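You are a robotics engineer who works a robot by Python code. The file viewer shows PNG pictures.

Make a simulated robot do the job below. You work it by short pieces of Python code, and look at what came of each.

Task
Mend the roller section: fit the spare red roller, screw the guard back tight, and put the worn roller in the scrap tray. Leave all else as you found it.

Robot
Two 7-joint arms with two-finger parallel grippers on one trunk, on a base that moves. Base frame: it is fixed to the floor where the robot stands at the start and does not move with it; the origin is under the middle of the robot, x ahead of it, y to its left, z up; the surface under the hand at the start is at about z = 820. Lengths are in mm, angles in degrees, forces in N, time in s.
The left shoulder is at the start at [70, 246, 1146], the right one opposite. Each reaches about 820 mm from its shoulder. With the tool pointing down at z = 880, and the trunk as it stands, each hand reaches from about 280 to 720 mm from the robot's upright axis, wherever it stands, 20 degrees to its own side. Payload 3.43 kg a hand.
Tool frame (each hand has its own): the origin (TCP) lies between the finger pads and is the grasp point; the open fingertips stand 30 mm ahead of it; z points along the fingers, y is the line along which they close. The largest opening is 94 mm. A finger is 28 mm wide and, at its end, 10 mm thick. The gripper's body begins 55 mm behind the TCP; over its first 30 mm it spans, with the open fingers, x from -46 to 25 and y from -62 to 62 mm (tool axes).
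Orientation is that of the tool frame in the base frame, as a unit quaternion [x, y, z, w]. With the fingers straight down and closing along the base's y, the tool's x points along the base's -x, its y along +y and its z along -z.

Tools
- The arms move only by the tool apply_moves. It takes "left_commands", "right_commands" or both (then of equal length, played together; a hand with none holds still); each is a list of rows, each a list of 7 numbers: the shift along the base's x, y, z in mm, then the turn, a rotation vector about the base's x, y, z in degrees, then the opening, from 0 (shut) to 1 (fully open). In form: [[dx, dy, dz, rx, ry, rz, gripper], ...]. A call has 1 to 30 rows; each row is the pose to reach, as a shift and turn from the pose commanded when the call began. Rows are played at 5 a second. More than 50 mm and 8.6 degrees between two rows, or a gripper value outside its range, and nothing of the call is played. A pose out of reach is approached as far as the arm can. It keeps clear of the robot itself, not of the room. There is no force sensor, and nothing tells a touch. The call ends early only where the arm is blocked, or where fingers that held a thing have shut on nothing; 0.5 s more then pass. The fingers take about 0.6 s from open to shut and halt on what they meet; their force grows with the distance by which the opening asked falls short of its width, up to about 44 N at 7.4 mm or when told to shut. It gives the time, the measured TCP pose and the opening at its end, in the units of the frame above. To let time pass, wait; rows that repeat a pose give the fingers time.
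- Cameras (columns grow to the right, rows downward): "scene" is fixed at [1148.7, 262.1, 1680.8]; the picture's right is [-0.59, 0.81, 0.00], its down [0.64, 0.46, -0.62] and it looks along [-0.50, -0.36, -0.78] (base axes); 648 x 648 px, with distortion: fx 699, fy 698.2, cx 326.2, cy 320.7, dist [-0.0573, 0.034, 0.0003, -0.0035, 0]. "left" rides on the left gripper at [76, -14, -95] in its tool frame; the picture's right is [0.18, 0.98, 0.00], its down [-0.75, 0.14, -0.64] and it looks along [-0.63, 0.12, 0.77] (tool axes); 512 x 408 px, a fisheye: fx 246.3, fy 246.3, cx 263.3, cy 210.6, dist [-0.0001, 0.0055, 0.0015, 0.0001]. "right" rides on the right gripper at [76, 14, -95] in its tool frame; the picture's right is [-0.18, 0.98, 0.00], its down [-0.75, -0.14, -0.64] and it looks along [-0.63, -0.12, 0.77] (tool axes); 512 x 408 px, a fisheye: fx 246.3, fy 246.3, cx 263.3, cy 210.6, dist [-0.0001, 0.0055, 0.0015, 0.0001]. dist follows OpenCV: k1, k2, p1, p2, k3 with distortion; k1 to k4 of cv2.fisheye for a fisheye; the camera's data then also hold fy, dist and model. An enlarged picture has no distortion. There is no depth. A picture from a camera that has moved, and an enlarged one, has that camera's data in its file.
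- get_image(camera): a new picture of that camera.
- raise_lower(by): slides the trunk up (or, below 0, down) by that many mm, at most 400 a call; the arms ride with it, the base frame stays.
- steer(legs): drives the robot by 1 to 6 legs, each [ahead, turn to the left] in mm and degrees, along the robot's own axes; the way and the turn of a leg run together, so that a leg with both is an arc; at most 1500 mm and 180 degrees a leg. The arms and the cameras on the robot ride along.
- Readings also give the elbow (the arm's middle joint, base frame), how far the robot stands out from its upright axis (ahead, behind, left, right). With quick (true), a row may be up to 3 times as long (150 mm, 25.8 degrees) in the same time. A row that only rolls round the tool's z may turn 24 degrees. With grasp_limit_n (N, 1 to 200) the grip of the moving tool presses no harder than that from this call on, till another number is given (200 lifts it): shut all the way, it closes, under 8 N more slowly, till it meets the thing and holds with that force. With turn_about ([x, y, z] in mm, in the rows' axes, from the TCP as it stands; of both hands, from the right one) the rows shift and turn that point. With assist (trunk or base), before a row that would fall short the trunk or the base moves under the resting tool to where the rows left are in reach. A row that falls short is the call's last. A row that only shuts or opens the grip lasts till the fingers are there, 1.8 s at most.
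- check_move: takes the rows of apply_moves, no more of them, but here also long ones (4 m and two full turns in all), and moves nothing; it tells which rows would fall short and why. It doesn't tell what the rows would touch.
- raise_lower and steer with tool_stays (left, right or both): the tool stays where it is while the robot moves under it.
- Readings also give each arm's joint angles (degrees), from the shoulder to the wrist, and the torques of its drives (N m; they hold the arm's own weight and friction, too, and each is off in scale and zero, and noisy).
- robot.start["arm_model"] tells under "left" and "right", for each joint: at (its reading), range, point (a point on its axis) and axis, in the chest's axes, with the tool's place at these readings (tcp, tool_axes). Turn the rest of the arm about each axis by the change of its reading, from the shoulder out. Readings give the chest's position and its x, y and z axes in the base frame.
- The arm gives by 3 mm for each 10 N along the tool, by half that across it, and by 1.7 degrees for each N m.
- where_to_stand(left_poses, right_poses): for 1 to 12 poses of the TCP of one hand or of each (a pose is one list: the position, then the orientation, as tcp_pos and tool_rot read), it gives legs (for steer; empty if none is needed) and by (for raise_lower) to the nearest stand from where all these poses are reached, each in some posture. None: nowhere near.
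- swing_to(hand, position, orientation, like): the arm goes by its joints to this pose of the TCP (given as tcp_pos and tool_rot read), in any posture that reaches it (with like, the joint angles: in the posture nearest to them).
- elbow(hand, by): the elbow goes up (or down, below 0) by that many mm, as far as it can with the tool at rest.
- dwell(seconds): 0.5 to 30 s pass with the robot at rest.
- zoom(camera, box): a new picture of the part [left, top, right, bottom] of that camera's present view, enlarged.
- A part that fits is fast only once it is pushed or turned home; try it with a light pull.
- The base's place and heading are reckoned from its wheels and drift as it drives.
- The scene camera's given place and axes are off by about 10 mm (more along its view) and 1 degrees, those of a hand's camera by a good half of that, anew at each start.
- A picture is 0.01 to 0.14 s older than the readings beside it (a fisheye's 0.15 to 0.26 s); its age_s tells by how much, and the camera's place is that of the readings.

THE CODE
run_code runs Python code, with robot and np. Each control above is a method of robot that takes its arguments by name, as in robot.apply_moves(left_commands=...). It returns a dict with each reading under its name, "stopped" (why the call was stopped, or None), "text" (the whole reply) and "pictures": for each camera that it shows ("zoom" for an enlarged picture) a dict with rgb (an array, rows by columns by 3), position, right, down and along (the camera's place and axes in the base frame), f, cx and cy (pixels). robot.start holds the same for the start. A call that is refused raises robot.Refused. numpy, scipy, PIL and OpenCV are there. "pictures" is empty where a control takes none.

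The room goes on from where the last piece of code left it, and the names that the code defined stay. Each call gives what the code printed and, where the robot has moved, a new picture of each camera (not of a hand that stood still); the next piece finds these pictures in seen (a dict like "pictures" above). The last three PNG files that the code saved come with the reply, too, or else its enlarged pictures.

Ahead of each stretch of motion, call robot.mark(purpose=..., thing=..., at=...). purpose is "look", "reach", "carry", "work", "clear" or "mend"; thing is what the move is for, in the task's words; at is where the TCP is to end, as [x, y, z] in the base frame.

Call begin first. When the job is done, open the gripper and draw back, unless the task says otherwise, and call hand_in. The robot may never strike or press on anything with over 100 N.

Request:
begin()

```text
The code runs in /workdir/runs/start0.
t: 0.0
left_tcp_pos: [509.5, 12.4, 1067.2]
left_tool_rot: [0.0, 1.0, 0.0, 0.001]
left_gripper_width: 94.5
left_joint angles: [142.5, -2.0, 38.3, 82.4, -0.1, -79.5, 64.7]
left_joint torques: [21.35, 4.71, 3.12, -11.62, 0.08, -0.02, -0.24]
left_elbow: [265.3, 217.9, 1360.5]
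right_tcp_pos: [378.7, -302.0, 1072.6]
right_tool_rot: [-0.001, 1.0, 0.0, 0.0]
right_gripper_width: 94.2
right_joint angles: [169.6, 69.2, 26.4, 126.9, -29.9, -108.5, 78.1]
right_joint torques: [8.04, -5.87, 5.99, -2.64, -0.05, -0.08, 0.05]
right_elbow: [116.1, -512.0, 1255.7]
trunk travel left (down, up): [-726.0, 114.0]
robot x, y, heading: [1.9, -2.4, 0.0]
stands out: [567.0, 272.0, 310.0, 590.0]
chest position: [-0.4, -1.1, 1145.4]
chest axes: [[1.0, 0.0, -0.0001], [0.0, 1.0, 0.0002], [0.0001, -0.0002, 1.0]]
at 0 s; pictures: scene, right, left
```

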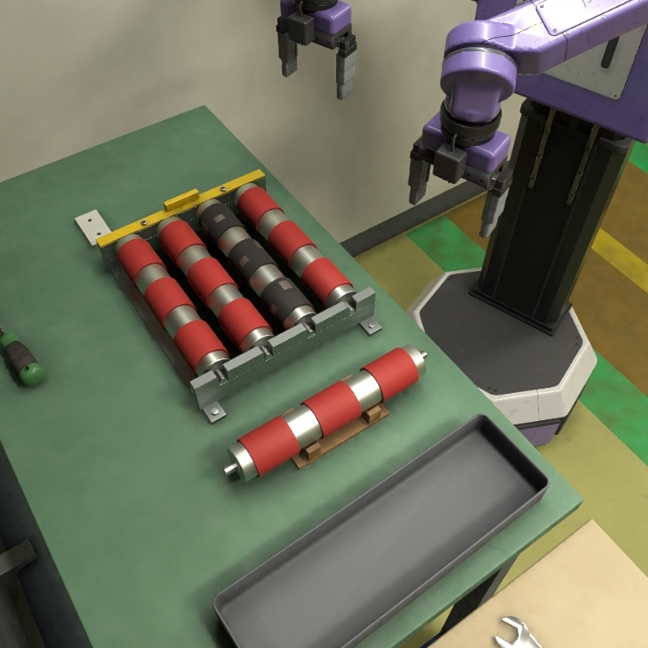

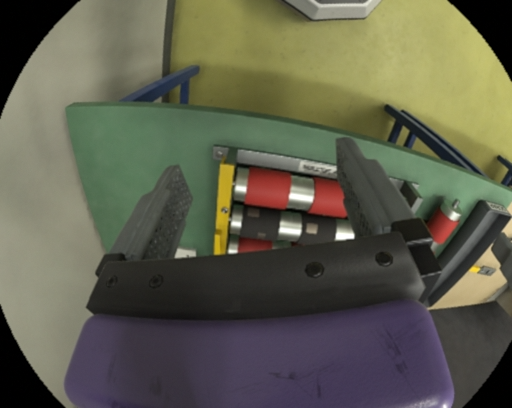

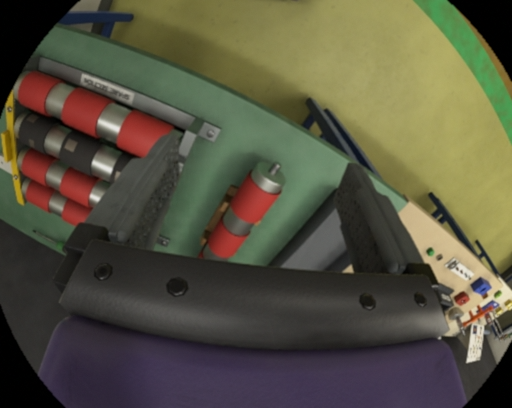

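```python
import json
print(robot.start.keys())
print(robot.start["arm_model"])
for k,v in robot.start['pictures'].items():
    print(k,{a:b for a,b in v.items() if a!='rgb'})
r=robot.zoom(camera="scene", box=[60,140,300,300])
print(r['text']); print({a:(b if a!='rgb' else b.shape) for a,b in r['pictures']['zoom'].items()})
r=robot.zoom(camera="scene", box=[180,260,400,430])
r=robot.zoom(camera="scene", box=[0,290,120,410])
```

```text
dict_keys(['stopped', 'text', 't', 'left_tcp_pos', 'left_tool_rot', 'left_gripper_width', 'left_joint angles', 'left_joint torques', 'left_elbow', 'right_tcp_pos', 'right_tool_rot', 'right_gripper_width', 'right_joint angles', 'right_joint torques', 'right_elbow', 'trunk travel left (down, up)', 'robot x, y, heading', 'stands out', 'chest position', 'chest axes', 'pictures', 'arm_model'])
{'left': {'at': [142.48, -2.05, 38.3, 82.42, -0.09, -79.49, 64.72], 'range': [[-66.0, 170.0], [-23.0, 147.0], [-147.0, 147.0], [2.0, 144.0], [-164.0, 164.0], [-164.0, 164.0], [-172.0, 172.0]], 'point': [[69.9, 177.3, 0.0], [69.9, 246.5, 0.0], [122.7, 243.4, 68.9], [264.1, 217.8, 214.9], [352.8, 153.0, 198.7], [508.4, 12.2, 110.8], [508.4, 12.2, 55.8]], 'axis': [[0.0, -1.0, 0.0002], [-0.7932, 0.0001, 0.6089], [-0.6085, 0.0356, -0.7927], [0.5086, 0.7843, -0.3553], [-0.684, 0.6187, 0.3865], [-0.7832, -0.3697, 0.4999], [-0.0005, 0.0002, 1.0]], 'slides': [False, False, False, False, False, False, False], 'tcp': [508.5, 12.2, -79.2], 'tool_axes': [[-1.0, 0.0, -0.0005], [0.0, 1.0, -0.0002], [0.0005, -0.0002, -1.0]]}, 'right': {'at': [169.6, 69.21, 26.37, 126.85, -29.93, -108.46, 78.07], 'range': [[-66.0, 170.0], [-23.0, 147.0], [-147.0, 147.0], [2.0, 144.0], [-164.0, 164.0], [-164.0, 164.0], [-172.0, 172.0]], 'point': [[69.9, -176.9, 0.1], [69.9, -246.1, 0.1],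 [75.4, -327.3, 30.5], [116.8, -512.1, 108.6], [213.1, -458.0, 120.0], [378.3, -301.7, 117.2], [378.4, -301.7, 62.2]], 'axis': [[0.0, -1.0, 0.0002], [0.9836, 0.0, -0.1804], [0.064, -0.9348, 0.3492], [-0.2858, 0.3181, 0.9039], [0.7267, 0.6869, -0.0119], [0.8479, -0.1775, -0.4996], [0.0008, 0.0003, -1.0]], 'slides': [False, False, False, False, False, False, False], 'tcp': [378.5, -301.7, -72.8], 'tool_axes': [[-1.0, -0.0016, -0.0008], [-0.0016, 1.0, 0.0003], [0.0008, 0.0003, -1.0]]}}
scene {'position': array([1148.7,  262.1, 1680.8]), 'right': array([-0.5854,  0.8108,  0.    ]), 'down': array([ 0.6357,  0.4589, -0.6207]), 'along': array([-0.5033, -0.3634, -0.784 ]), 'f': 699.0, 'cx': 326.2, 'cy': 320.7, 'fy': 698.2, 'dist': array([-0.0573,  0.034 ,  0.0003, -0.0035,  0.    ]), 'model': 'radial', 'age_s': 0.085}
right {'position': array([ 300.7, -288.4, 1165.8]), 'right': array([1.831e-01, 9.831e-01, 3.000e-04]), 'down': array([ 0.7532, -0.1405,  0.6426]), 'along': array([ 0.6318, -0.1175, -0.7662]), 'f': 246.3, 'cx': 263.3, 'cy': 210.6, 'fy': 246.3, 'dist': array([-0.0001,  0.0055,  0.0015,  0.0001]), 'model': 'fisheye', 'age_s': 0.184}
left {'position': array([ 431.9,   -3.5, 1160.6]), 'right': array([-1.848e-01,  9.828e-01,  4.000e-04]), 'down': array([0.7532, 0.1415, 0.6423]), 'along': array([ 0.6312,  0.119 , -0.7664]), 'f': 246.3, 'cx': 263.3, 'cy': 210.6, 'fy': 246.3, 'dist': array([-0.0001,  0.0055,  0.0015,  0.0001]), 'model': 'fisheye', 'age_s': 0.244}
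2.68 times; it has an f, cx and cy of its own
{'position': array([1148.7,  262.1, 1680.8]), 'right': array([-0.5854,  0.8108,  0.    ]), 'down': array([ 0.6357,  0.4589, -0.6207]), 'along': array([-0.5033, -0.3634, -0.784 ]), 'f': 1873.9, 'cx': 718.0, 'cy': 596.3, 'age_s': 0.085, 'rgb': (648, 648, 3)}
at 0 s; pictures: 002_zoom.png, 003_zoom.png, 004_zoom.png
```

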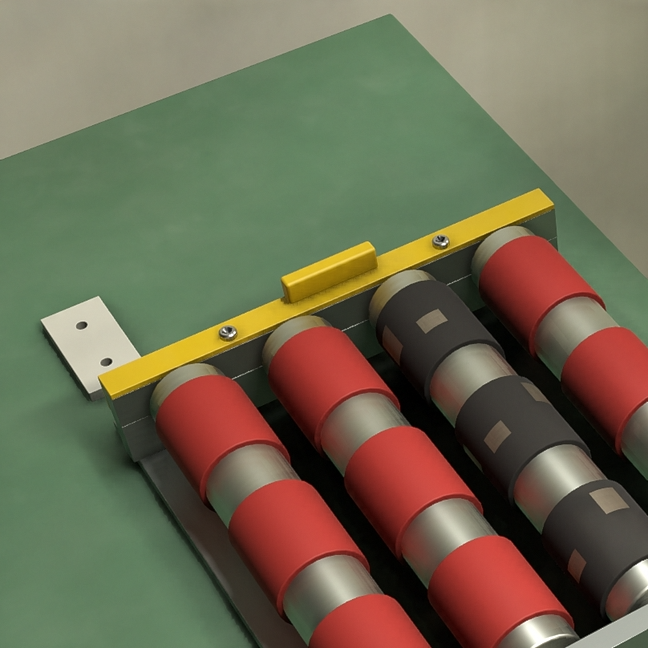

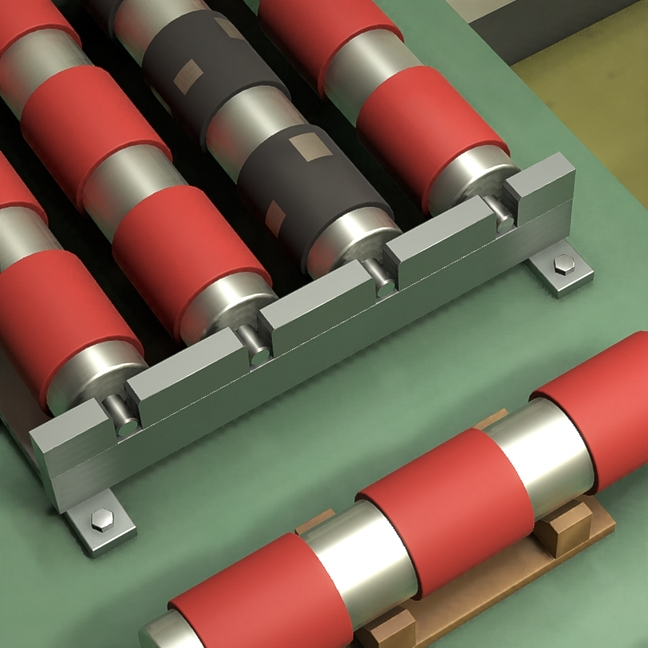

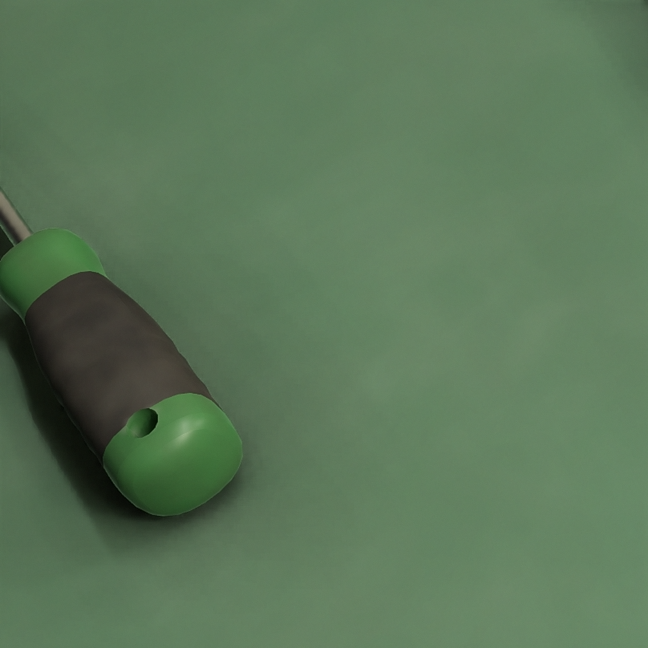

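```python
r=robot.zoom(camera="scene", box=[70,190,170,260])
r=robot.zoom(camera="scene", box=[170,150,270,230])
r=robot.zoom(camera="right", box=[170,140,290,260])
```

```text
at 0 s; pictures: 005_zoom.png, 006_zoom.png, 007_zoom.png
```

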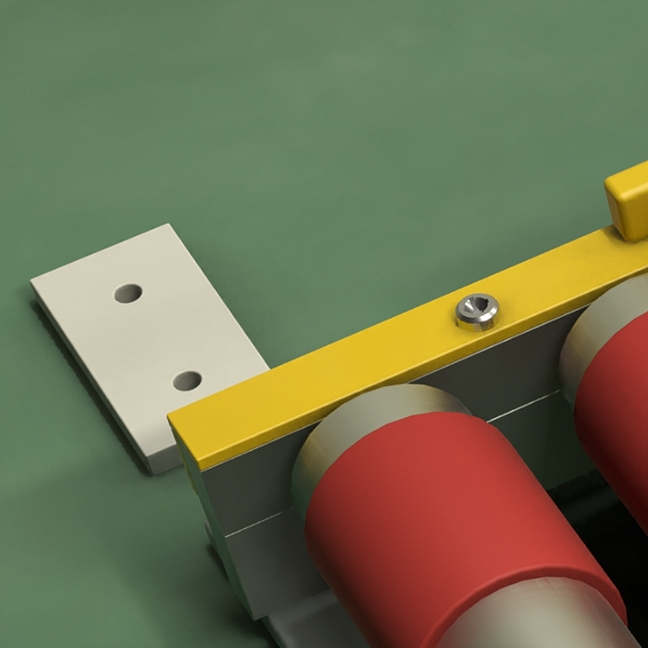

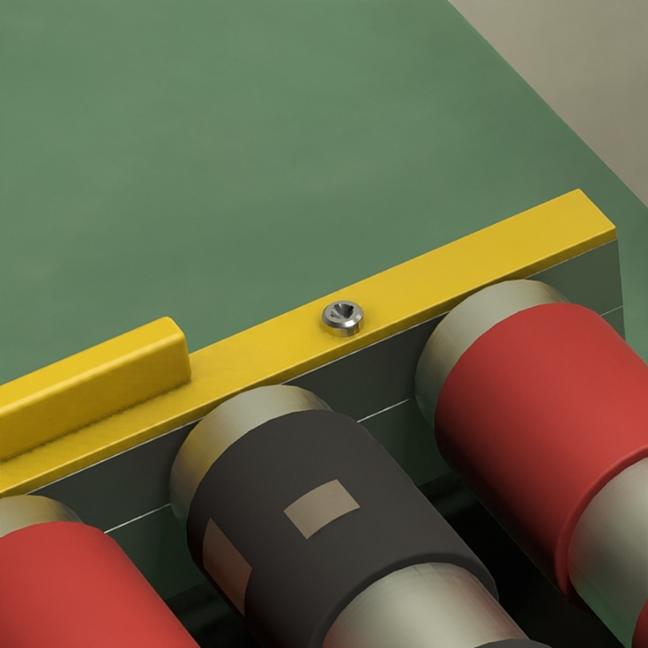

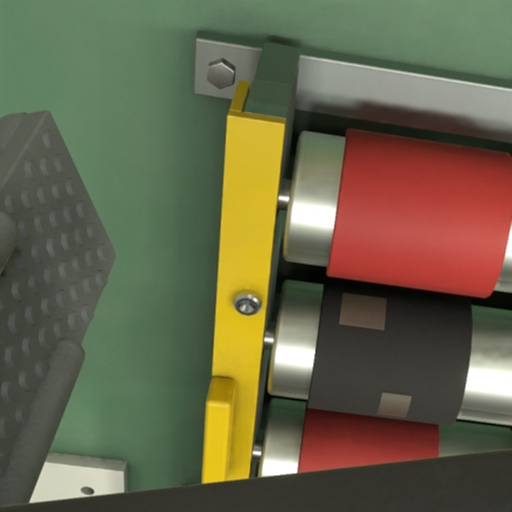

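```python
r=robot.zoom(camera="left", box=[0,50,220,270])
r=robot.zoom(camera="left", box=[390,200,512,370])
r=robot.zoom(camera="right", box=[270,130,400,230])
```

```text
at 0 s; pictures: 008_zoom.png, 009_zoom.png, 010_zoom.png
```

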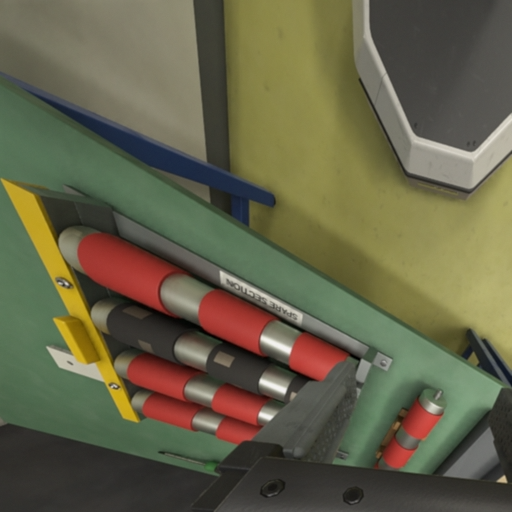

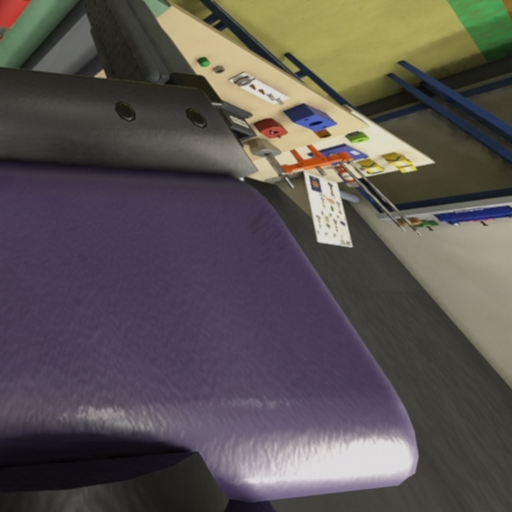

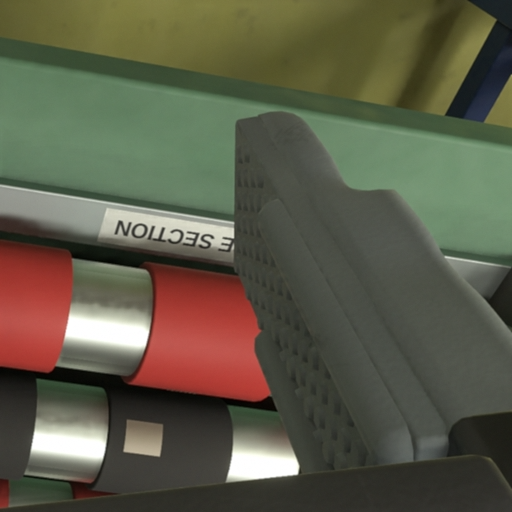

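```python
import cv2
from PIL import Image, ImageDraw
from scipy.spatial.transform import Rotation as Rot
np.set_printoptions(precision=2, suppress=True, linewidth=160)
def ray(p,u,v):
    f=p['f']; fy=p.get('fy',f)
    K=np.array([[f,0,p['cx']],[0,fy,p['cy']],[0,0,1.]])
    m=p.get('model')
    pt=np.array([[[u,v]]],float)
    if m=='fisheye':
        x=(u-p['cx'])/f; y=(v-p['cy'])/fy; td=np.hypot(x,y); th=td; k=p['dist']
        for _ in range(20):
            th=td/(1+k[0]*th**2+k[1]*th**4+k[2]*th**6+k[3]*th**8)
        s=np.sin(th)/max(td,1e-9)
        d=x*s*p['right']+y*s*p['down']+np.cos(th)*p['along']
    else:
        if m=='radial':
            x,y=cv2.undistortPoints(pt,K,np.array(p['dist']))[0,0]
        else:
            x=(u-p['cx'])/f; y=(v-p['cy'])/fy
        d=x*p['right']+y*p['down']+p['along']
    return np.array(p['position'],float), d/np.linalg.norm(d)
def onz(p,u,v,z):
    o,d=ray(p,u,v); return o+d*(z-o[2])/d[2]
def proj(p,P):
    q=np.array(P,float)-p['position']; x,y,z=q@p['right'],q@p['down'],q@p['along']
    f=p['f']; fy=p.get('fy',f); m=p.get('model')
    if m=='fisheye':
        r=np.hypot(x,y); th=np.arctan2(r,z); k=p['dist']; td=th*(1+k[0]*th**2+k[1]*th**4+k[2]*th**6+k[3]*th**8)
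        return np.array([p['cx']+f*td*x/r,p['cy']+fy*td*y/r])
    x/=z;y/=z
    if m=='radial':
        k1,k2,p1,p2,k3=p['dist']; r2=x*x+y*y; c=1+k1*r2+k2*r2**2+k3*r2**3
        x,y=x*c+2*p1*x*y+p2*(r2+2*x*x), y*c+p1*(r2+2*y*y)+2*p2*x*y
    return np.array([p['cx']+f*x,p['cy']+fy*y])
def tri(*rays):
    A=np.zeros((3,3));b=np.zeros(3)
    for o,d in rays:
        M=np.eye(3)-np.outer(d,d);A+=M;b+=M@o
    P=np.linalg.solve(A,b)
    return P,[round(float(np.linalg.norm(np.cross(P-o,d))),2) for o,d in rays]
def Z(cam,box):
    return robot.zoom(camera=cam,box=[int(round(b)) for b in box])['pictures']['zoom']
S0=robot.start['pictures']['scene'];L0=robot.start['pictures']['left'];R0=robot.start['pictures']['right']
zs1=Z('scene',[70,190,170,260]); zs2=Z('scene',[170,150,270,230]); zr1=Z('right',[170,140,290,260]); zs3=Z('scene',[180,260,400,430])
zsd=Z('scene',[0,290,120,410])
zl1=Z('left',[0,80,70,150]); zl2=Z('left',[0,145,70,215]); zl3=Z('left',[20,205,90,275])
print(tri(ray(zs2,342,313),ray(zr1,247,305)))
for n,(u,v) in dict(sd_end=(34,378),sd_neck=(3,335),tabc=(205,105),tabc2=(583,500)).items(): print(n,onz(S0,u,v,835),onz(S0,u,v,820))
```

```text
(array([ 519.  , -394.76,  898.63]), [10.87, 10.87])
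sd_end [ 941.18 -412.44  835.  ] [ 937.5 -424.4  820. ]
sd_neck [ 917.35 -513.98  835.  ] [ 913.25 -527.74  820.  ]
tabc [ 291.6  -663.69  835.  ] [ 276.4  -680.11  820.  ]
tabc2 [651.06 314.25 835.  ] [642.24 315.18 820.  ]
at 0 s; pictures: 016_zoom.png, 017_zoom.png, 018_zoom.png
```

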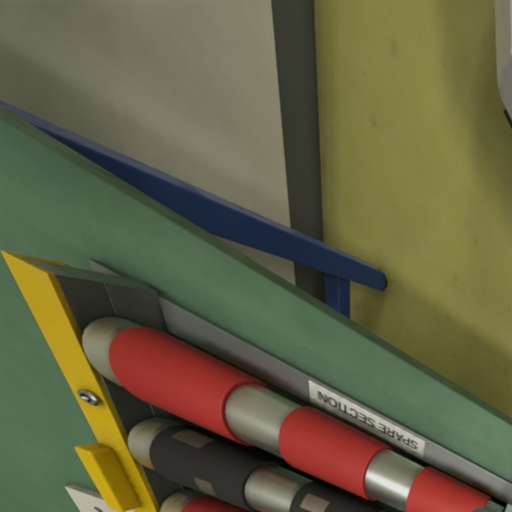

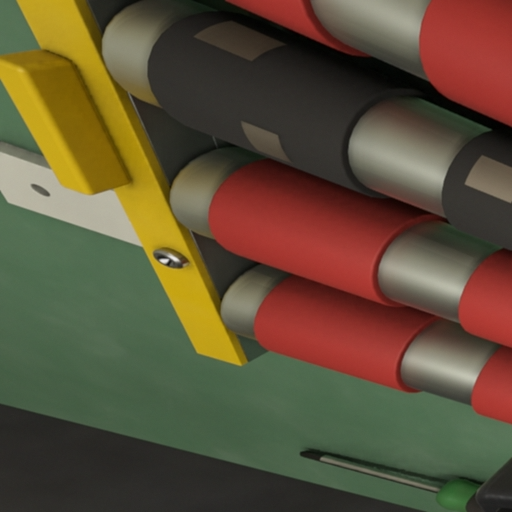

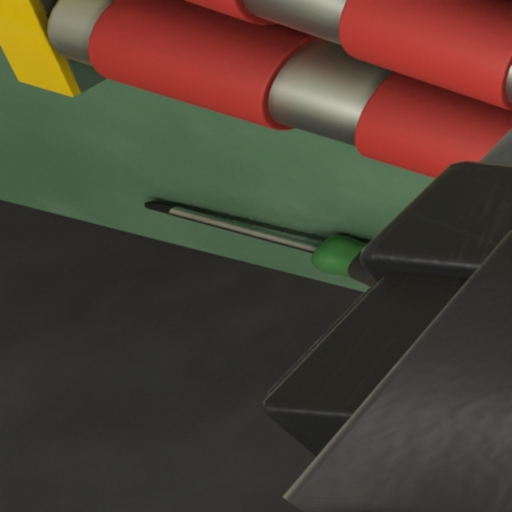

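```python
def save(p,name,s=1):
    im=Image.fromarray(p['rgb'] if isinstance(p,dict) else p)
    if s!=1: im=im.resize((int(im.width*s),int(im.height*s)),Image.LANCZOS)
    im.save(name)
save(R0,'a.png',2);save(L0,'b.png',2);save(S0,'c.png',2)
print({a:b for a,b in zl3.items() if a!='rgb'})
```

```text
{'position': array([ 431.9,   -3.5, 1160.6]), 'right': array([-0.18,  0.98,  0.  ]), 'down': array([0.75, 0.14, 0.64]), 'along': array([ 0.63,  0.12, -0.77]), 'f': 724.3, 'cx': 1125.5, 'cy': 119.3, 'age_s': 0.244}
at 0 s; pictures: a.png, b.png, c.png
```

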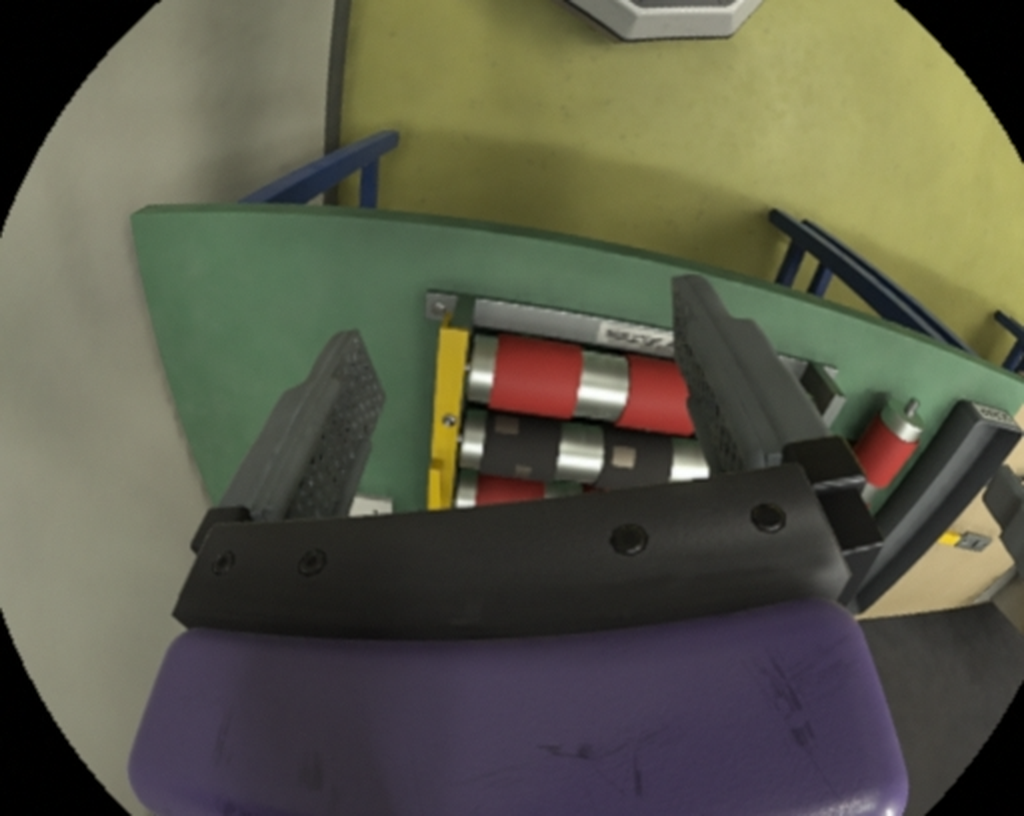

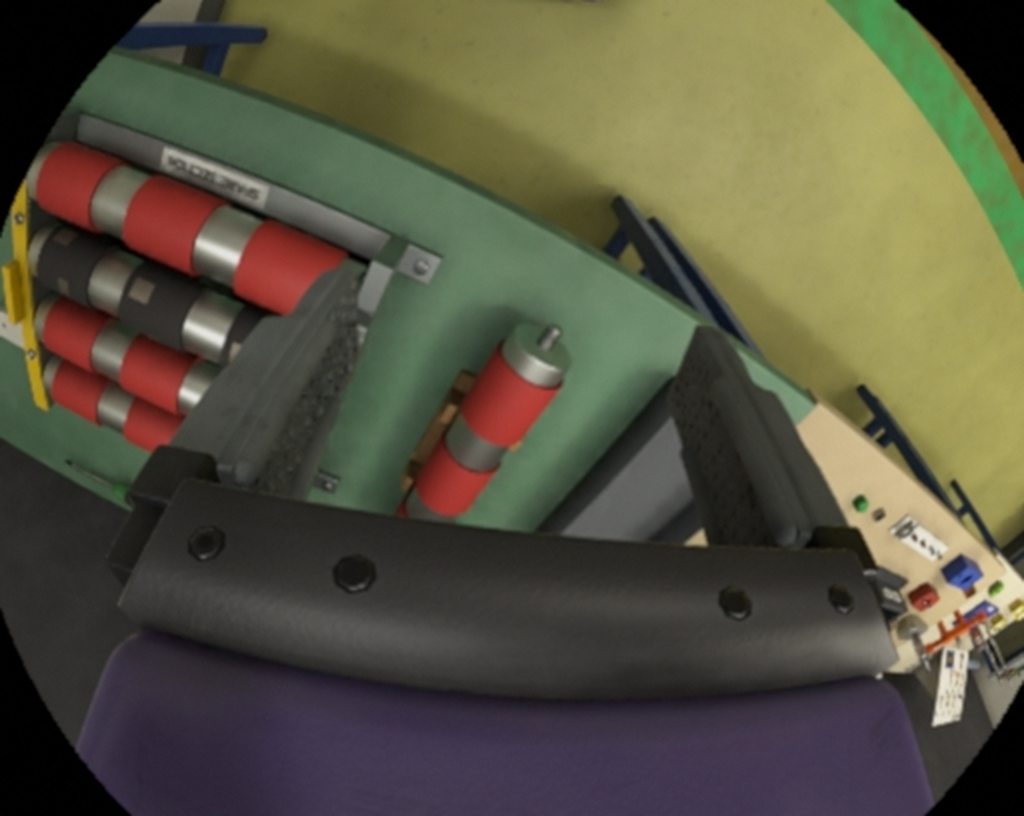

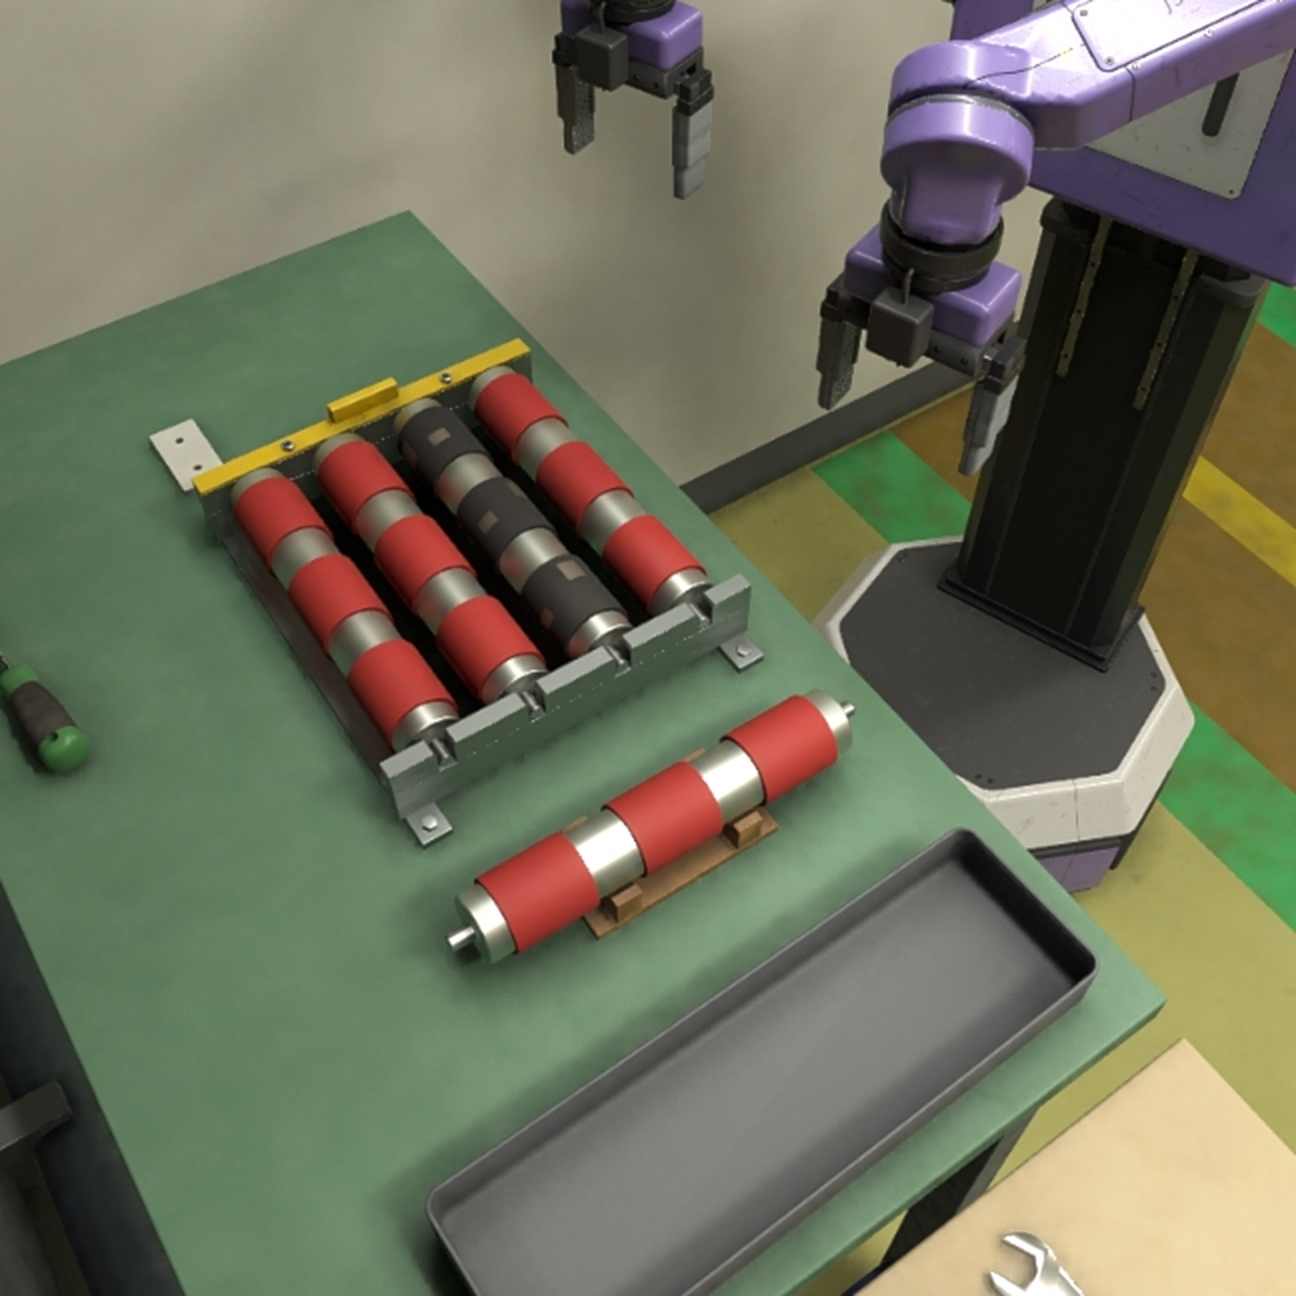

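```python
a=np.radians(-20.2);U=np.array([np.cos(a),np.sin(a),0]);V=np.array([-np.sin(a),np.cos(a),0]);EZ=np.array([0,0,1.])
def uv(P): return np.array([P@U,P@V,P[2]])
for n,p,u,v,z in [('wall',R0,350,2,0),('wall',R0,341,140,0),('wall',S0,712,515,0),('wall',S0,960,392,0),('wallL',L0,222,10,0),
  ('legR',R0,397,137,0),('legL',R0,772,213,0),('legR',L0,265,35,0),('legL',L0,615,200,0),
  ('corner',R0,133,214,820),('edge',R0,600,250,820),('edge',R0,1000,378,820),('cornerL',L0,815,402,820),('edgeL',L0,130,55,820),
  ('cornerS',S0,410,211,820),('cornerS',S0,1166,1000,820),('far',S0,2,885,820),('far',S0,186,1294,820),
  ('base',R0,620,42,200),('base',R0,730,38,200),
  ('tray',S0,962,826,850),('tray',S0,1100,965,850),('tray',S0,425,1207,850)]:
    P=onz(p,u/2,v/2,z);print(n,P,uv(P))
P=onz(zl3,146,205,828);print('tip',P,uv(P))
P=onz(zl3,318,248,835);print('neck',P,uv(P))
P=onz(zsd,24,238,835);print('neck',P,uv(P))
P=onz(zsd,195,480,835);print('end',P,uv(P))
z1=Z('right',[455,180,511,236])
z2=Z('left',[170,105,240,175])
z3=Z('right',[380,165,440,225])
```

```text
wall [  20.24 -627.01    0.  ] [ 235.5  -581.46    0.  ]
wall [ 337.69 -736.95    0.  ] [ 571.39 -575.02    0.  ]
wall [-204.46 -593.25    0.  ] [  12.96 -627.36    0.  ]
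wall [-719.23 -403.15    0.  ] [-535.79 -626.7     0.  ]
wallL [ 293.16 -749.48    0.  ] [ 533.92 -602.16    0.  ]
legR [ 371.54 -603.51    0.  ] [ 557.08 -438.1     0.  ]
legL [694.48 276.28   0.  ] [556.36 499.09   0.  ]
legR [ 367.12 -623.22    0.  ] [ 559.74 -458.12    0.  ]
legL [677.06 256.15   0.  ] [546.97 474.18   0.  ]
corner [ 296.69 -630.06  820.  ] [ 495.99 -488.86  820.  ]
edge [ 433.9  -258.11  820.  ] [496.34 -92.41 820.  ]
edge [624.18 240.01 820.  ] [502.92 440.77 820.  ]
cornerL [635.74 324.11 820.  ] [484.72 523.7  820.  ]
edgeL [ 414.97 -309.41  820.  ] [ 496.29 -147.09  820.  ]
cornerS [ 277.74 -678.9   820.  ] [ 495.08 -541.24  820.  ]
cornerS [642.24 315.18 820.  ] [493.9  517.55 820.  ]
far [1035.75 -376.39  820.  ] [1102.01    4.4   820.  ]
far [1144.48  -72.74  820.  ] [1099.21  326.93  820.  ]
base [ 256.95 -109.95  200.  ] [279.11 -14.46 200.  ]
base [257.19 102.41 200.  ] [206.01 184.92 200.  ]
tray [622.02 145.37 850.  ] [533.56 351.21 850.  ]
tray [662.2  268.21 850.  ] [528.86 480.36 850.  ]
tray [1030.16   15.12  850.  ] [961.58 369.91 850.  ]
tip [ 898.94 -577.94  828.  ] [1043.21 -231.99  828.  ]
neck [ 916.3  -478.17  835.  ] [1025.06 -132.36  835.  ]
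neck [ 914.96 -513.85  835.  ] [1036.11 -166.31  835.  ]
end [ 940.86 -408.48  835.  ] [1024.04  -58.48  835.  ]
at 0 s; pictures: 019_zoom.png, 020_zoom.png, 021_zoom.png
```

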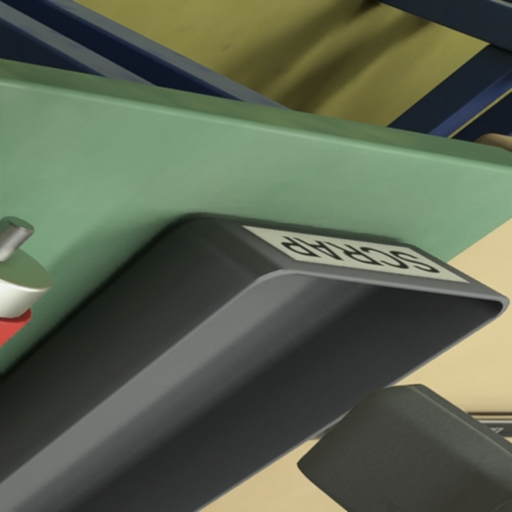

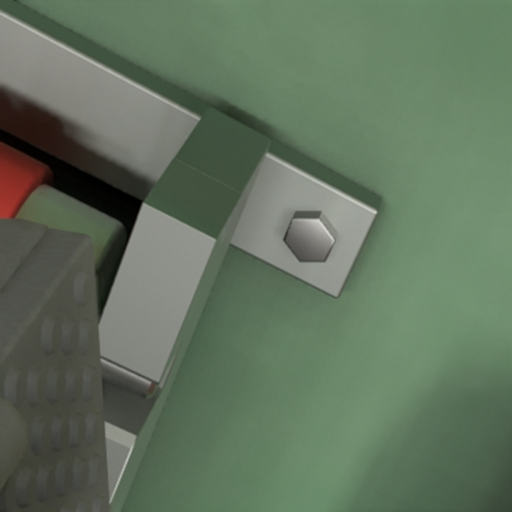

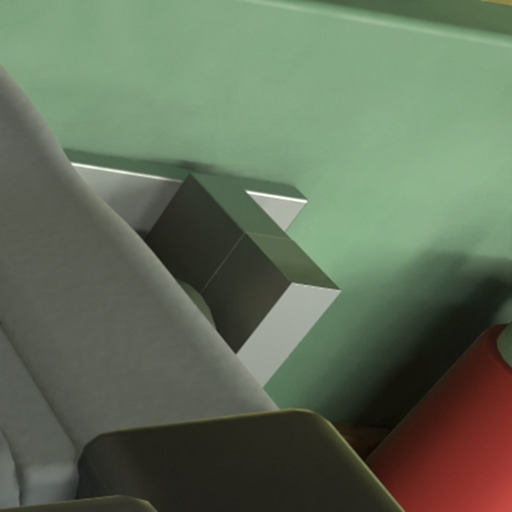

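```python
zf1=Z('scene',[262,10,370,118])
zf2=Z('scene',[400,145,508,253])
zf3=Z('scene',[330,275,438,383])
```

```text
at 0 s; pictures: 022_zoom.png, 023_zoom.png, 024_zoom.png
```

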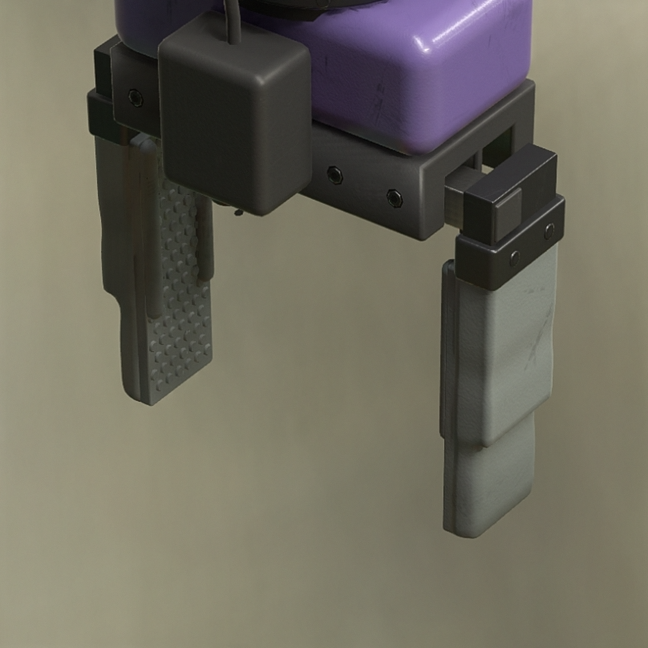

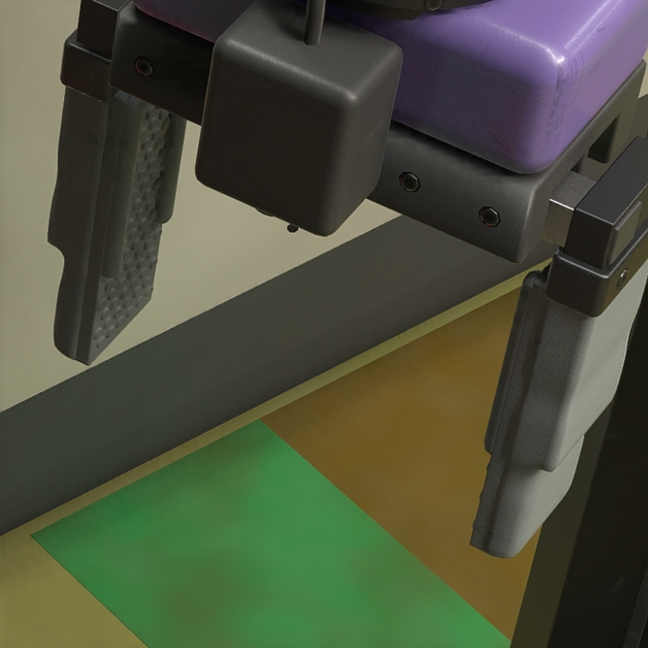

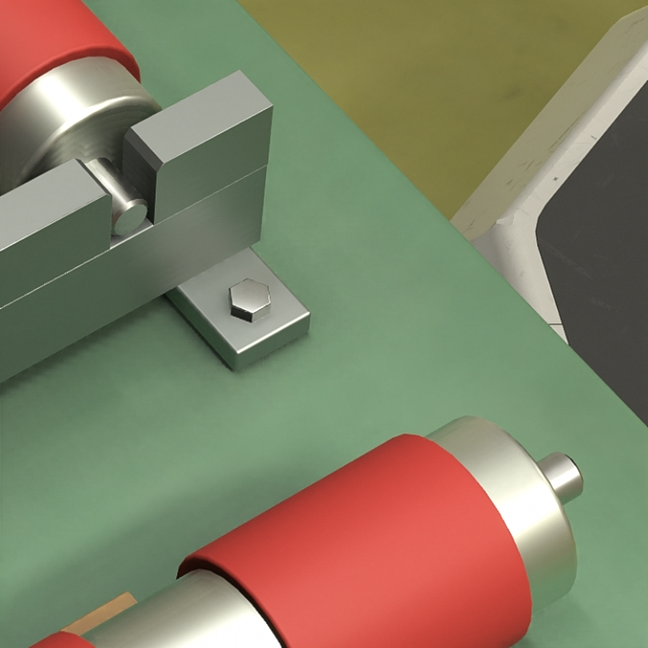

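```python
zg1=Z('right',[140,110,380,350])
zg2=Z('left',[150,100,390,340])
zg3=Z('left',[140,150,300,270])
```

```text
at 0 s; pictures: 025_zoom.png, 026_zoom.png, 027_zoom.png
```

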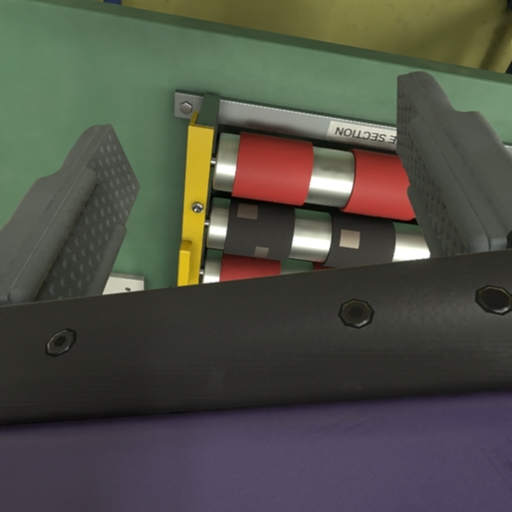

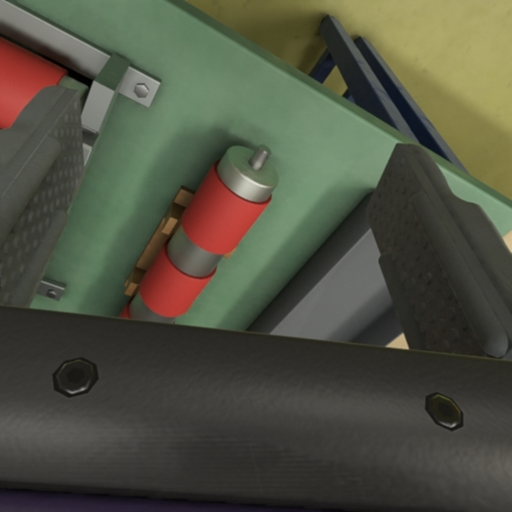

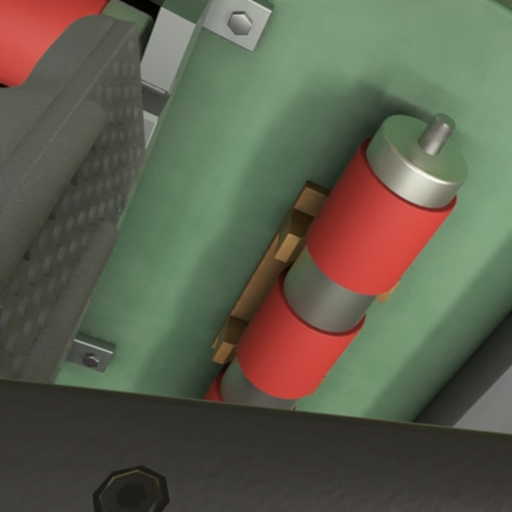

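```python
from scipy.optimize import least_squares
CAL={c:np.zeros(6) for c in ('scene','left','right')}   # rot(deg), trans in camera axes
OBS=[]  # (cam, M(3x3 cols right,down,along), pos, dcam, name, sigma_rad, epoch)
def camM(p):
    M=np.array([p['right'],p['down'],p['along']]).T
    u,s,vt=np.linalg.svd(M);return u@vt
def add(cam,p,u,v,name,spx=1.5,ep=0):
    o,d=ray(p,u,v);M=camM(p)
    OBS.append(dict(cam=cam,M=M,o=o,d=M.T@d,name=name,s=spx/p['f'],ep=ep))
def pose(r,h): return np.array(r[h+'_tcp_pos'],float),Rot.from_quat(r[h+'_tool_rot']).as_matrix()
KNOWN={}
st=robot.start
for h in ('left','right'):
    P,R=pose(st,h)
    for sx in(1,-1):
        for sy in (1,-1):
            KNOWN[f'{h[0]}f{sx}{sy}']=(P+R@np.array([14*sx,47.1*sy,30]),1.0,0)
for cam,p,l in [('scene',zf1,[(151,405,'rf-1-1'),(212,360,'rf1-1'),(444,529,'rf-11')]),
 ('scene',zf2,[(88,365,'lf-1-1'),(151,298,'lf1-1'),(470,545,'lf-11')]),
 ('right',zg1,[(398,76,'rf11'),(397,150,'rf-11')]),
 ('right',zr1,[(48,112,'rf1-1'),(116,256,'rf-1-1'),(247,305,'s1'),(228,113,'gNR'),(286,120,'gNL'),(87,491,'hL'),(221,74,'bNR')]),
 ('left',zg2,[(80,92,'lf1-1'),(84,168,'lf-1-1'),(397,144,'lf11'),(367,207,'lf-11')]),
 ('scene',zs2,[(342,311,'s1'),(580,188,'gNR'),(616,229,'gNL')]),
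 ('scene',zs1,[(477,305,'s2'),(167,415,'gFR'),(199,461,'gFL'),(128,293,'hR'),(188,381,'hL')]),
 ('left',zl1,[(87,397,'s1'),(2,251,'gNR'),(53,272,'gNL')]),
 ('left',zl2,[(167,258,'s2'),(198,353,'gFR'),(242,365,'gFL'),(41,190,'hR')]),
 ('scene',zf3,[(250,295,'bNL'),(240,70,'rNi'),(273,106,'rNo'),(310,313,'fNL1'),(236,355,'fNL2')]),
 ('left',z2,[(310,240,'bNL'),(146,204,'rNi'),(216,238,'rNo'),(377,211,'fNL1'),(338,296,'fNL2')]),
 ('right',z3,[(292,283,'rNi'),(340,291,'rNo'),(306,201,'fNL1')]),
 ('scene',zs3,[(102,518,'bFL')]),('left',zg3,[(92,360,'bFL')]),
 ('scene',zsd,[(24,238,'neck')]),('left',zl3,[(320,249,'neck')])]:
    for u,v,n in l: add(cam,p,u,v,n,3 if n=='neck' else 1.5)
add('scene',S0,205,105.3,'tNR',0.7);add('right',R0,66,107,'tNR',1);add('scene',S0,583,500,'tNL',0.7);add('left',L0,407.5,201.5,'tNL',1)
EPO={0:np.zeros(3)}  # planar correction of each epoch's odometry frame -> world
FIXEP=0
def epT(e):
    R=Rot.from_euler('z',e[2],degrees=True).as_matrix(); c=np.array([600,-300,0.]); return R,c-R@c+np.array([e[0],e[1],0])
def oray(ob,cal,epo):
    c=cal[ob['cam']]
    o=ob['o']+ob['M']@c[3:]; d=ob['M']@Rot.from_rotvec(np.radians(c[:3])).apply(ob['d'])
    if ob['cam']!='scene':
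        R,t=epT(epo[ob['ep']]); o=R@o+t; d=R@d
    return o,d
PTS={}
SAMEZ=[['gNR','gNL','gFR','gFL'],['s1','s2'],['hL','hR'],['bNL','bFL','bNR'],['tNR','tNL'],['rNi','rNo'],['fNL1','fNL2']]
def BA(verbose=True):
    names=sorted({o['name'] for o in OBS})
    for n in names:
        if n not in PTS:
            rs=[oray(o,CAL,EPO) for o in OBS if o['name']==n]
            if n in KNOWN: PTS[n]=KNOWN[n][0].copy()
            elif len(rs)>1: PTS[n]=tri(*rs)[0]
            else: o,d=rs[0]; PTS[n]=o+d*(850-o[2])/d[2]
    eps=[e for e in EPO if e!=FIXEP]
    x0=np.concatenate([CAL[c] for c in CAL]+[EPO[e] for e in eps]+[PTS[n] for n in names])
    def un(x):
        cal={c:x[6*i:6*i+6] for i,c in enumerate(CAL)};k=18
        epo={FIXEP:np.zeros(3)}
        for e in eps: epo[e]=x[k:k+3];k+=3
        return cal,epo,{n:x[k+3*i:k+3*i+3] for i,n in enumerate(names)}
    def res(x,rep=False):
        cal,epo,pts=un(x);r=[]
        for c in cal: r+=list(cal[c]/(np.array([.8,.8,.8,8,8,14]) if c=='scene' else np.array([.45,.45,.45,4,4,6])))
        for e in eps: r+=list(epo[e]/np.array([20,20,2.]))
        for ob in OBS:
            o,d=oray(ob,cal,epo);q=pts[ob['name']]-o;L=np.linalg.norm(q)
            e=np.cross(q,d); s=np.hypot(ob['s']*L,0.1 if ob['cam']=='scene' else ob.get('sp',0.3))
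            r+=list(e/s)
            if rep and np.linalg.norm(e/s)>1.8: print('  res',ob['cam'],ob['name'],round(np.linalg.norm(e),2),round(s,2))
        for n in names:
            if n in KNOWN:
                R,t=epT(epo[KNOWN[n][2]]); r+=list((pts[n]-(R@KNOWN[n][0]+t))/KNOWN[n][1])
        for g in SAMEZ:
            zz=np.array([pts[n][2] for n in g if n in pts]); r+=list((zz-zz.mean())/0.2)
        return np.array(r)
    s=least_squares(res,x0,loss='soft_l1',f_scale=2)
    cal,epo,pts=un(s.x);CAL.update(cal);EPO.update(epo);PTS.update(pts);res(s.x,True)
    print('cost',s.cost,CAL,EPO)
    if verbose:
        for n in names:
            if n not in KNOWN: print(n,PTS[n],uv(PTS[n]))
BA()
```

```text
cost 16.51955131414683 {'scene': array([-0.52,  0.4 , -0.07,  1.13,  9.49,  4.1 ]), 'left': array([-0.5 , -0.33,  0.65,  2.09,  4.26,  7.6 ]), 'right': array([-0.12, -0.23, -0.45,  4.42,  5.26, -0.93])} {0: array([0., 0., 0.])}
bFL [ 837.91 -142.02  833.06] [835.41 156.05 833.06]
bNL [584.29 -49.73 833.09] [565.52 155.08 833.09]
bNR [ 460.76 -385.05  833.08] [ 565.37 -202.27  833.08]
fNL1 [577.15 -36.03 828.47] [554.09 165.47 828.47]
fNL2 [598.89 -43.86 828.4 ] [577.2  165.63 828.4 ]
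gFL [ 738.53 -456.5   884.7 ] [ 850.73 -173.41  884.7 ]
gFR [ 732.32 -474.32  884.71] [ 851.06 -192.28  884.71]
gNL [ 457.22 -353.75  884.63] [ 551.25 -174.12  884.63]
gNR [ 450.58 -371.65  884.73] [ 551.19 -193.21  884.73]
hL [ 690.1 -532.7  827.9] [ 831.59 -261.64  827.9 ]
hR [ 676.45 -570.22  827.89] [ 831.74 -301.58  827.89]
neck [ 923.73 -484.42  834.34] [1034.18 -135.66  834.34]
rNi [560.32 -71.88 882.68] [550.67 126.02 882.68]
rNo [564.96 -59.12 882.62] [550.63 139.59 882.62]
s1 [ 528.09 -387.14  889.19] [ 629.28 -180.98  889.19]
s2 [ 663.16 -436.45  889.17] [ 773.08 -180.62  889.17]
tNL [653.49 329.15 817.7 ] [499.64 534.56 817.7 ]
tNR [ 301.29 -641.39  817.71] [ 504.22 -497.9   817.71]
at 0 s; pictures: none, as the robot has not moved
```

```python
AM=st['arm_model']
def fk(h,q):
    m=AM[h];R=np.eye(3);t=np.zeros(3);pts=[];axs=[]
    for i in range(7):
        p=np.array(m['point'][i]);ax=np.array(m['axis'][i]);ax=ax/np.linalg.norm(ax)
        pts.append(R@p+t);axs.append(R@ax)
        Ri=cv2.Rodrigues(ax*np.radians(q[i]-m['at'][i]))[0]
        t=t+R@(p-Ri@p);R=R@Ri
    T=np.array(m['tool_axes']).T
    return R@np.array(m['tcp'])+t,R@T,np.array(pts),np.array(axs)
def ik(h,P,Rt,q0,it=60,null=None):
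    q=np.array(q0,float);lo,hi=np.array(AM[h]['range']).T
    for k in range(it):
        p,R,pts,axs=fk(h,q)
        e=np.r_[(P-p)/300,Rot.from_matrix(Rt@R.T).as_rotvec()]
        if np.linalg.norm(e)<1e-4 and (null is None or k>3): break
        J=np.vstack([np.cross(axs,p-pts).T/300,axs.T])
        fr=np.ones(7,bool)
        for _ in range(3):
            Jf=J*fr; Ji=Jf.T@np.linalg.inv(Jf@Jf.T+1e-4*np.eye(6)); dq=np.degrees(Ji@e)
            bad=((q+dq<lo)|(q+dq>hi))&fr&((q<=lo+1e-6)|(q>=hi-1e-6))
            if not bad.any(): break
            fr&=~bad
        dq*=min(1,15/max(np.abs(dq).max(),1e-9));q=np.clip(q+dq,lo,hi)
    p,R,pts,axs=fk(h,q)
    return q,np.linalg.norm(P-p)+300*np.linalg.norm(Rot.from_matrix(Rt@R.T).as_rotvec()),pts
def cray(cam,p,u,v):
    o,d=ray(p,u,v);M=camM(p);c=CAL[cam]
    return o+M@c[3:],M@Rot.from_rotvec(np.radians(c[:3])).apply(M.T@d)
def conz(cam,p,u,v,z):
    o,d=cray(cam,p,u,v);return o+d*(z-o[2])/d[2]
def cp(cam,p):
    M=camM(p);c=CAL[cam];q=dict(p);M2=M@Rot.from_rotvec(np.radians(c[:3])).as_matrix()
    q['position']=p['position']+M@c[3:];q['right'],q['down'],q['along']=M2.T;return q
for z in (200,250,300): print(z,conz('scene',S0,470,292,z),conz('scene',S0,552,334,z),conz('scene',S0,410,311,z),conz('right',R0,310,20,z))
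for (u,v) in[(515,94),(645,142),(527,99),(620,140)]:
    o,d=cray('scene',S0,u,v);print([o+d*(x-o[0])/d[0] for x in (50,100,150)])
for n,c,p,u,v,z in [('wall','right',R0,350,2,0),('wall','right',R0,341,140,0),('wall','scene',S0,712,515,0),('wall','scene',S0,960,392,0),('wallL','left',L0,222,10,0)]: print(n,uv(conz(c,p,u/2,v/2,z)))
for h in ('left','right'):
    for e in (2,20,40,144):
        q=np.array(AM[h]['at']);q[3]=e;pts=fk(h,q)[2];print(h,e,np.linalg.norm(pts[5]-pts[1]))
print(robot.check_move(right_commands=[[100,100,0,0,0,0,1]]))
```

```text
200 [ -98.61 -128.81  200.  ] [-98.57 119.22 200.  ] [  57.28 -228.82  200.  ] [ 257.09 -113.55  200.  ]
250 [ -56.12 -115.41  250.  ] [-56.08 124.21 250.  ] [  94.47 -212.02  250.  ] [ 259.55 -122.37  250.  ]
300 [ -13.64 -102.    300.  ] [-13.59 129.19 300.  ] [ 131.66 -195.21  300.  ] [ 262.02 -131.19  300.  ]
[array([ 50.  , -92.16, 930.01]), array([100.  , -75.91, 963.66]), array([150.  , -59.67, 997.31])]
[array([ 50.  , 152.94, 935.95]), array([100.  , 158.06, 969.34]), array([ 150.  ,  163.18, 1002.72])]
[array([ 50.  , -67.85, 929.42]), array([100. , -52.7, 963.1]), array([150.  , -37.56, 996.77])]
[array([ 50.  , 112.88, 921.47]), array([100.  , 119.82, 955.51]), array([150.  , 126.76, 989.55])]
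wall [ 242.82 -588.54    0.  ]
wall [ 580.85 -581.3     0.  ]
wall [  23.66 -583.73    0.  ]
wall [-517.68 -581.29    0.  ]
wallL [ 536.71 -584.84    0.  ]
left 2 625.0320613690174
left 20 624.9401770053731
left 40 606.8972217241957
left 144 252.79969386080032
right 2 624.9461468225128
right 20 624.8584179261568
right 40 606.8219706789
right 144 252.77370433787348
{'stopped': None, 'text': 'every row is in reach', 'every row is in reach': '', 'pictures': {}}
at 0 s; pictures: scene
```

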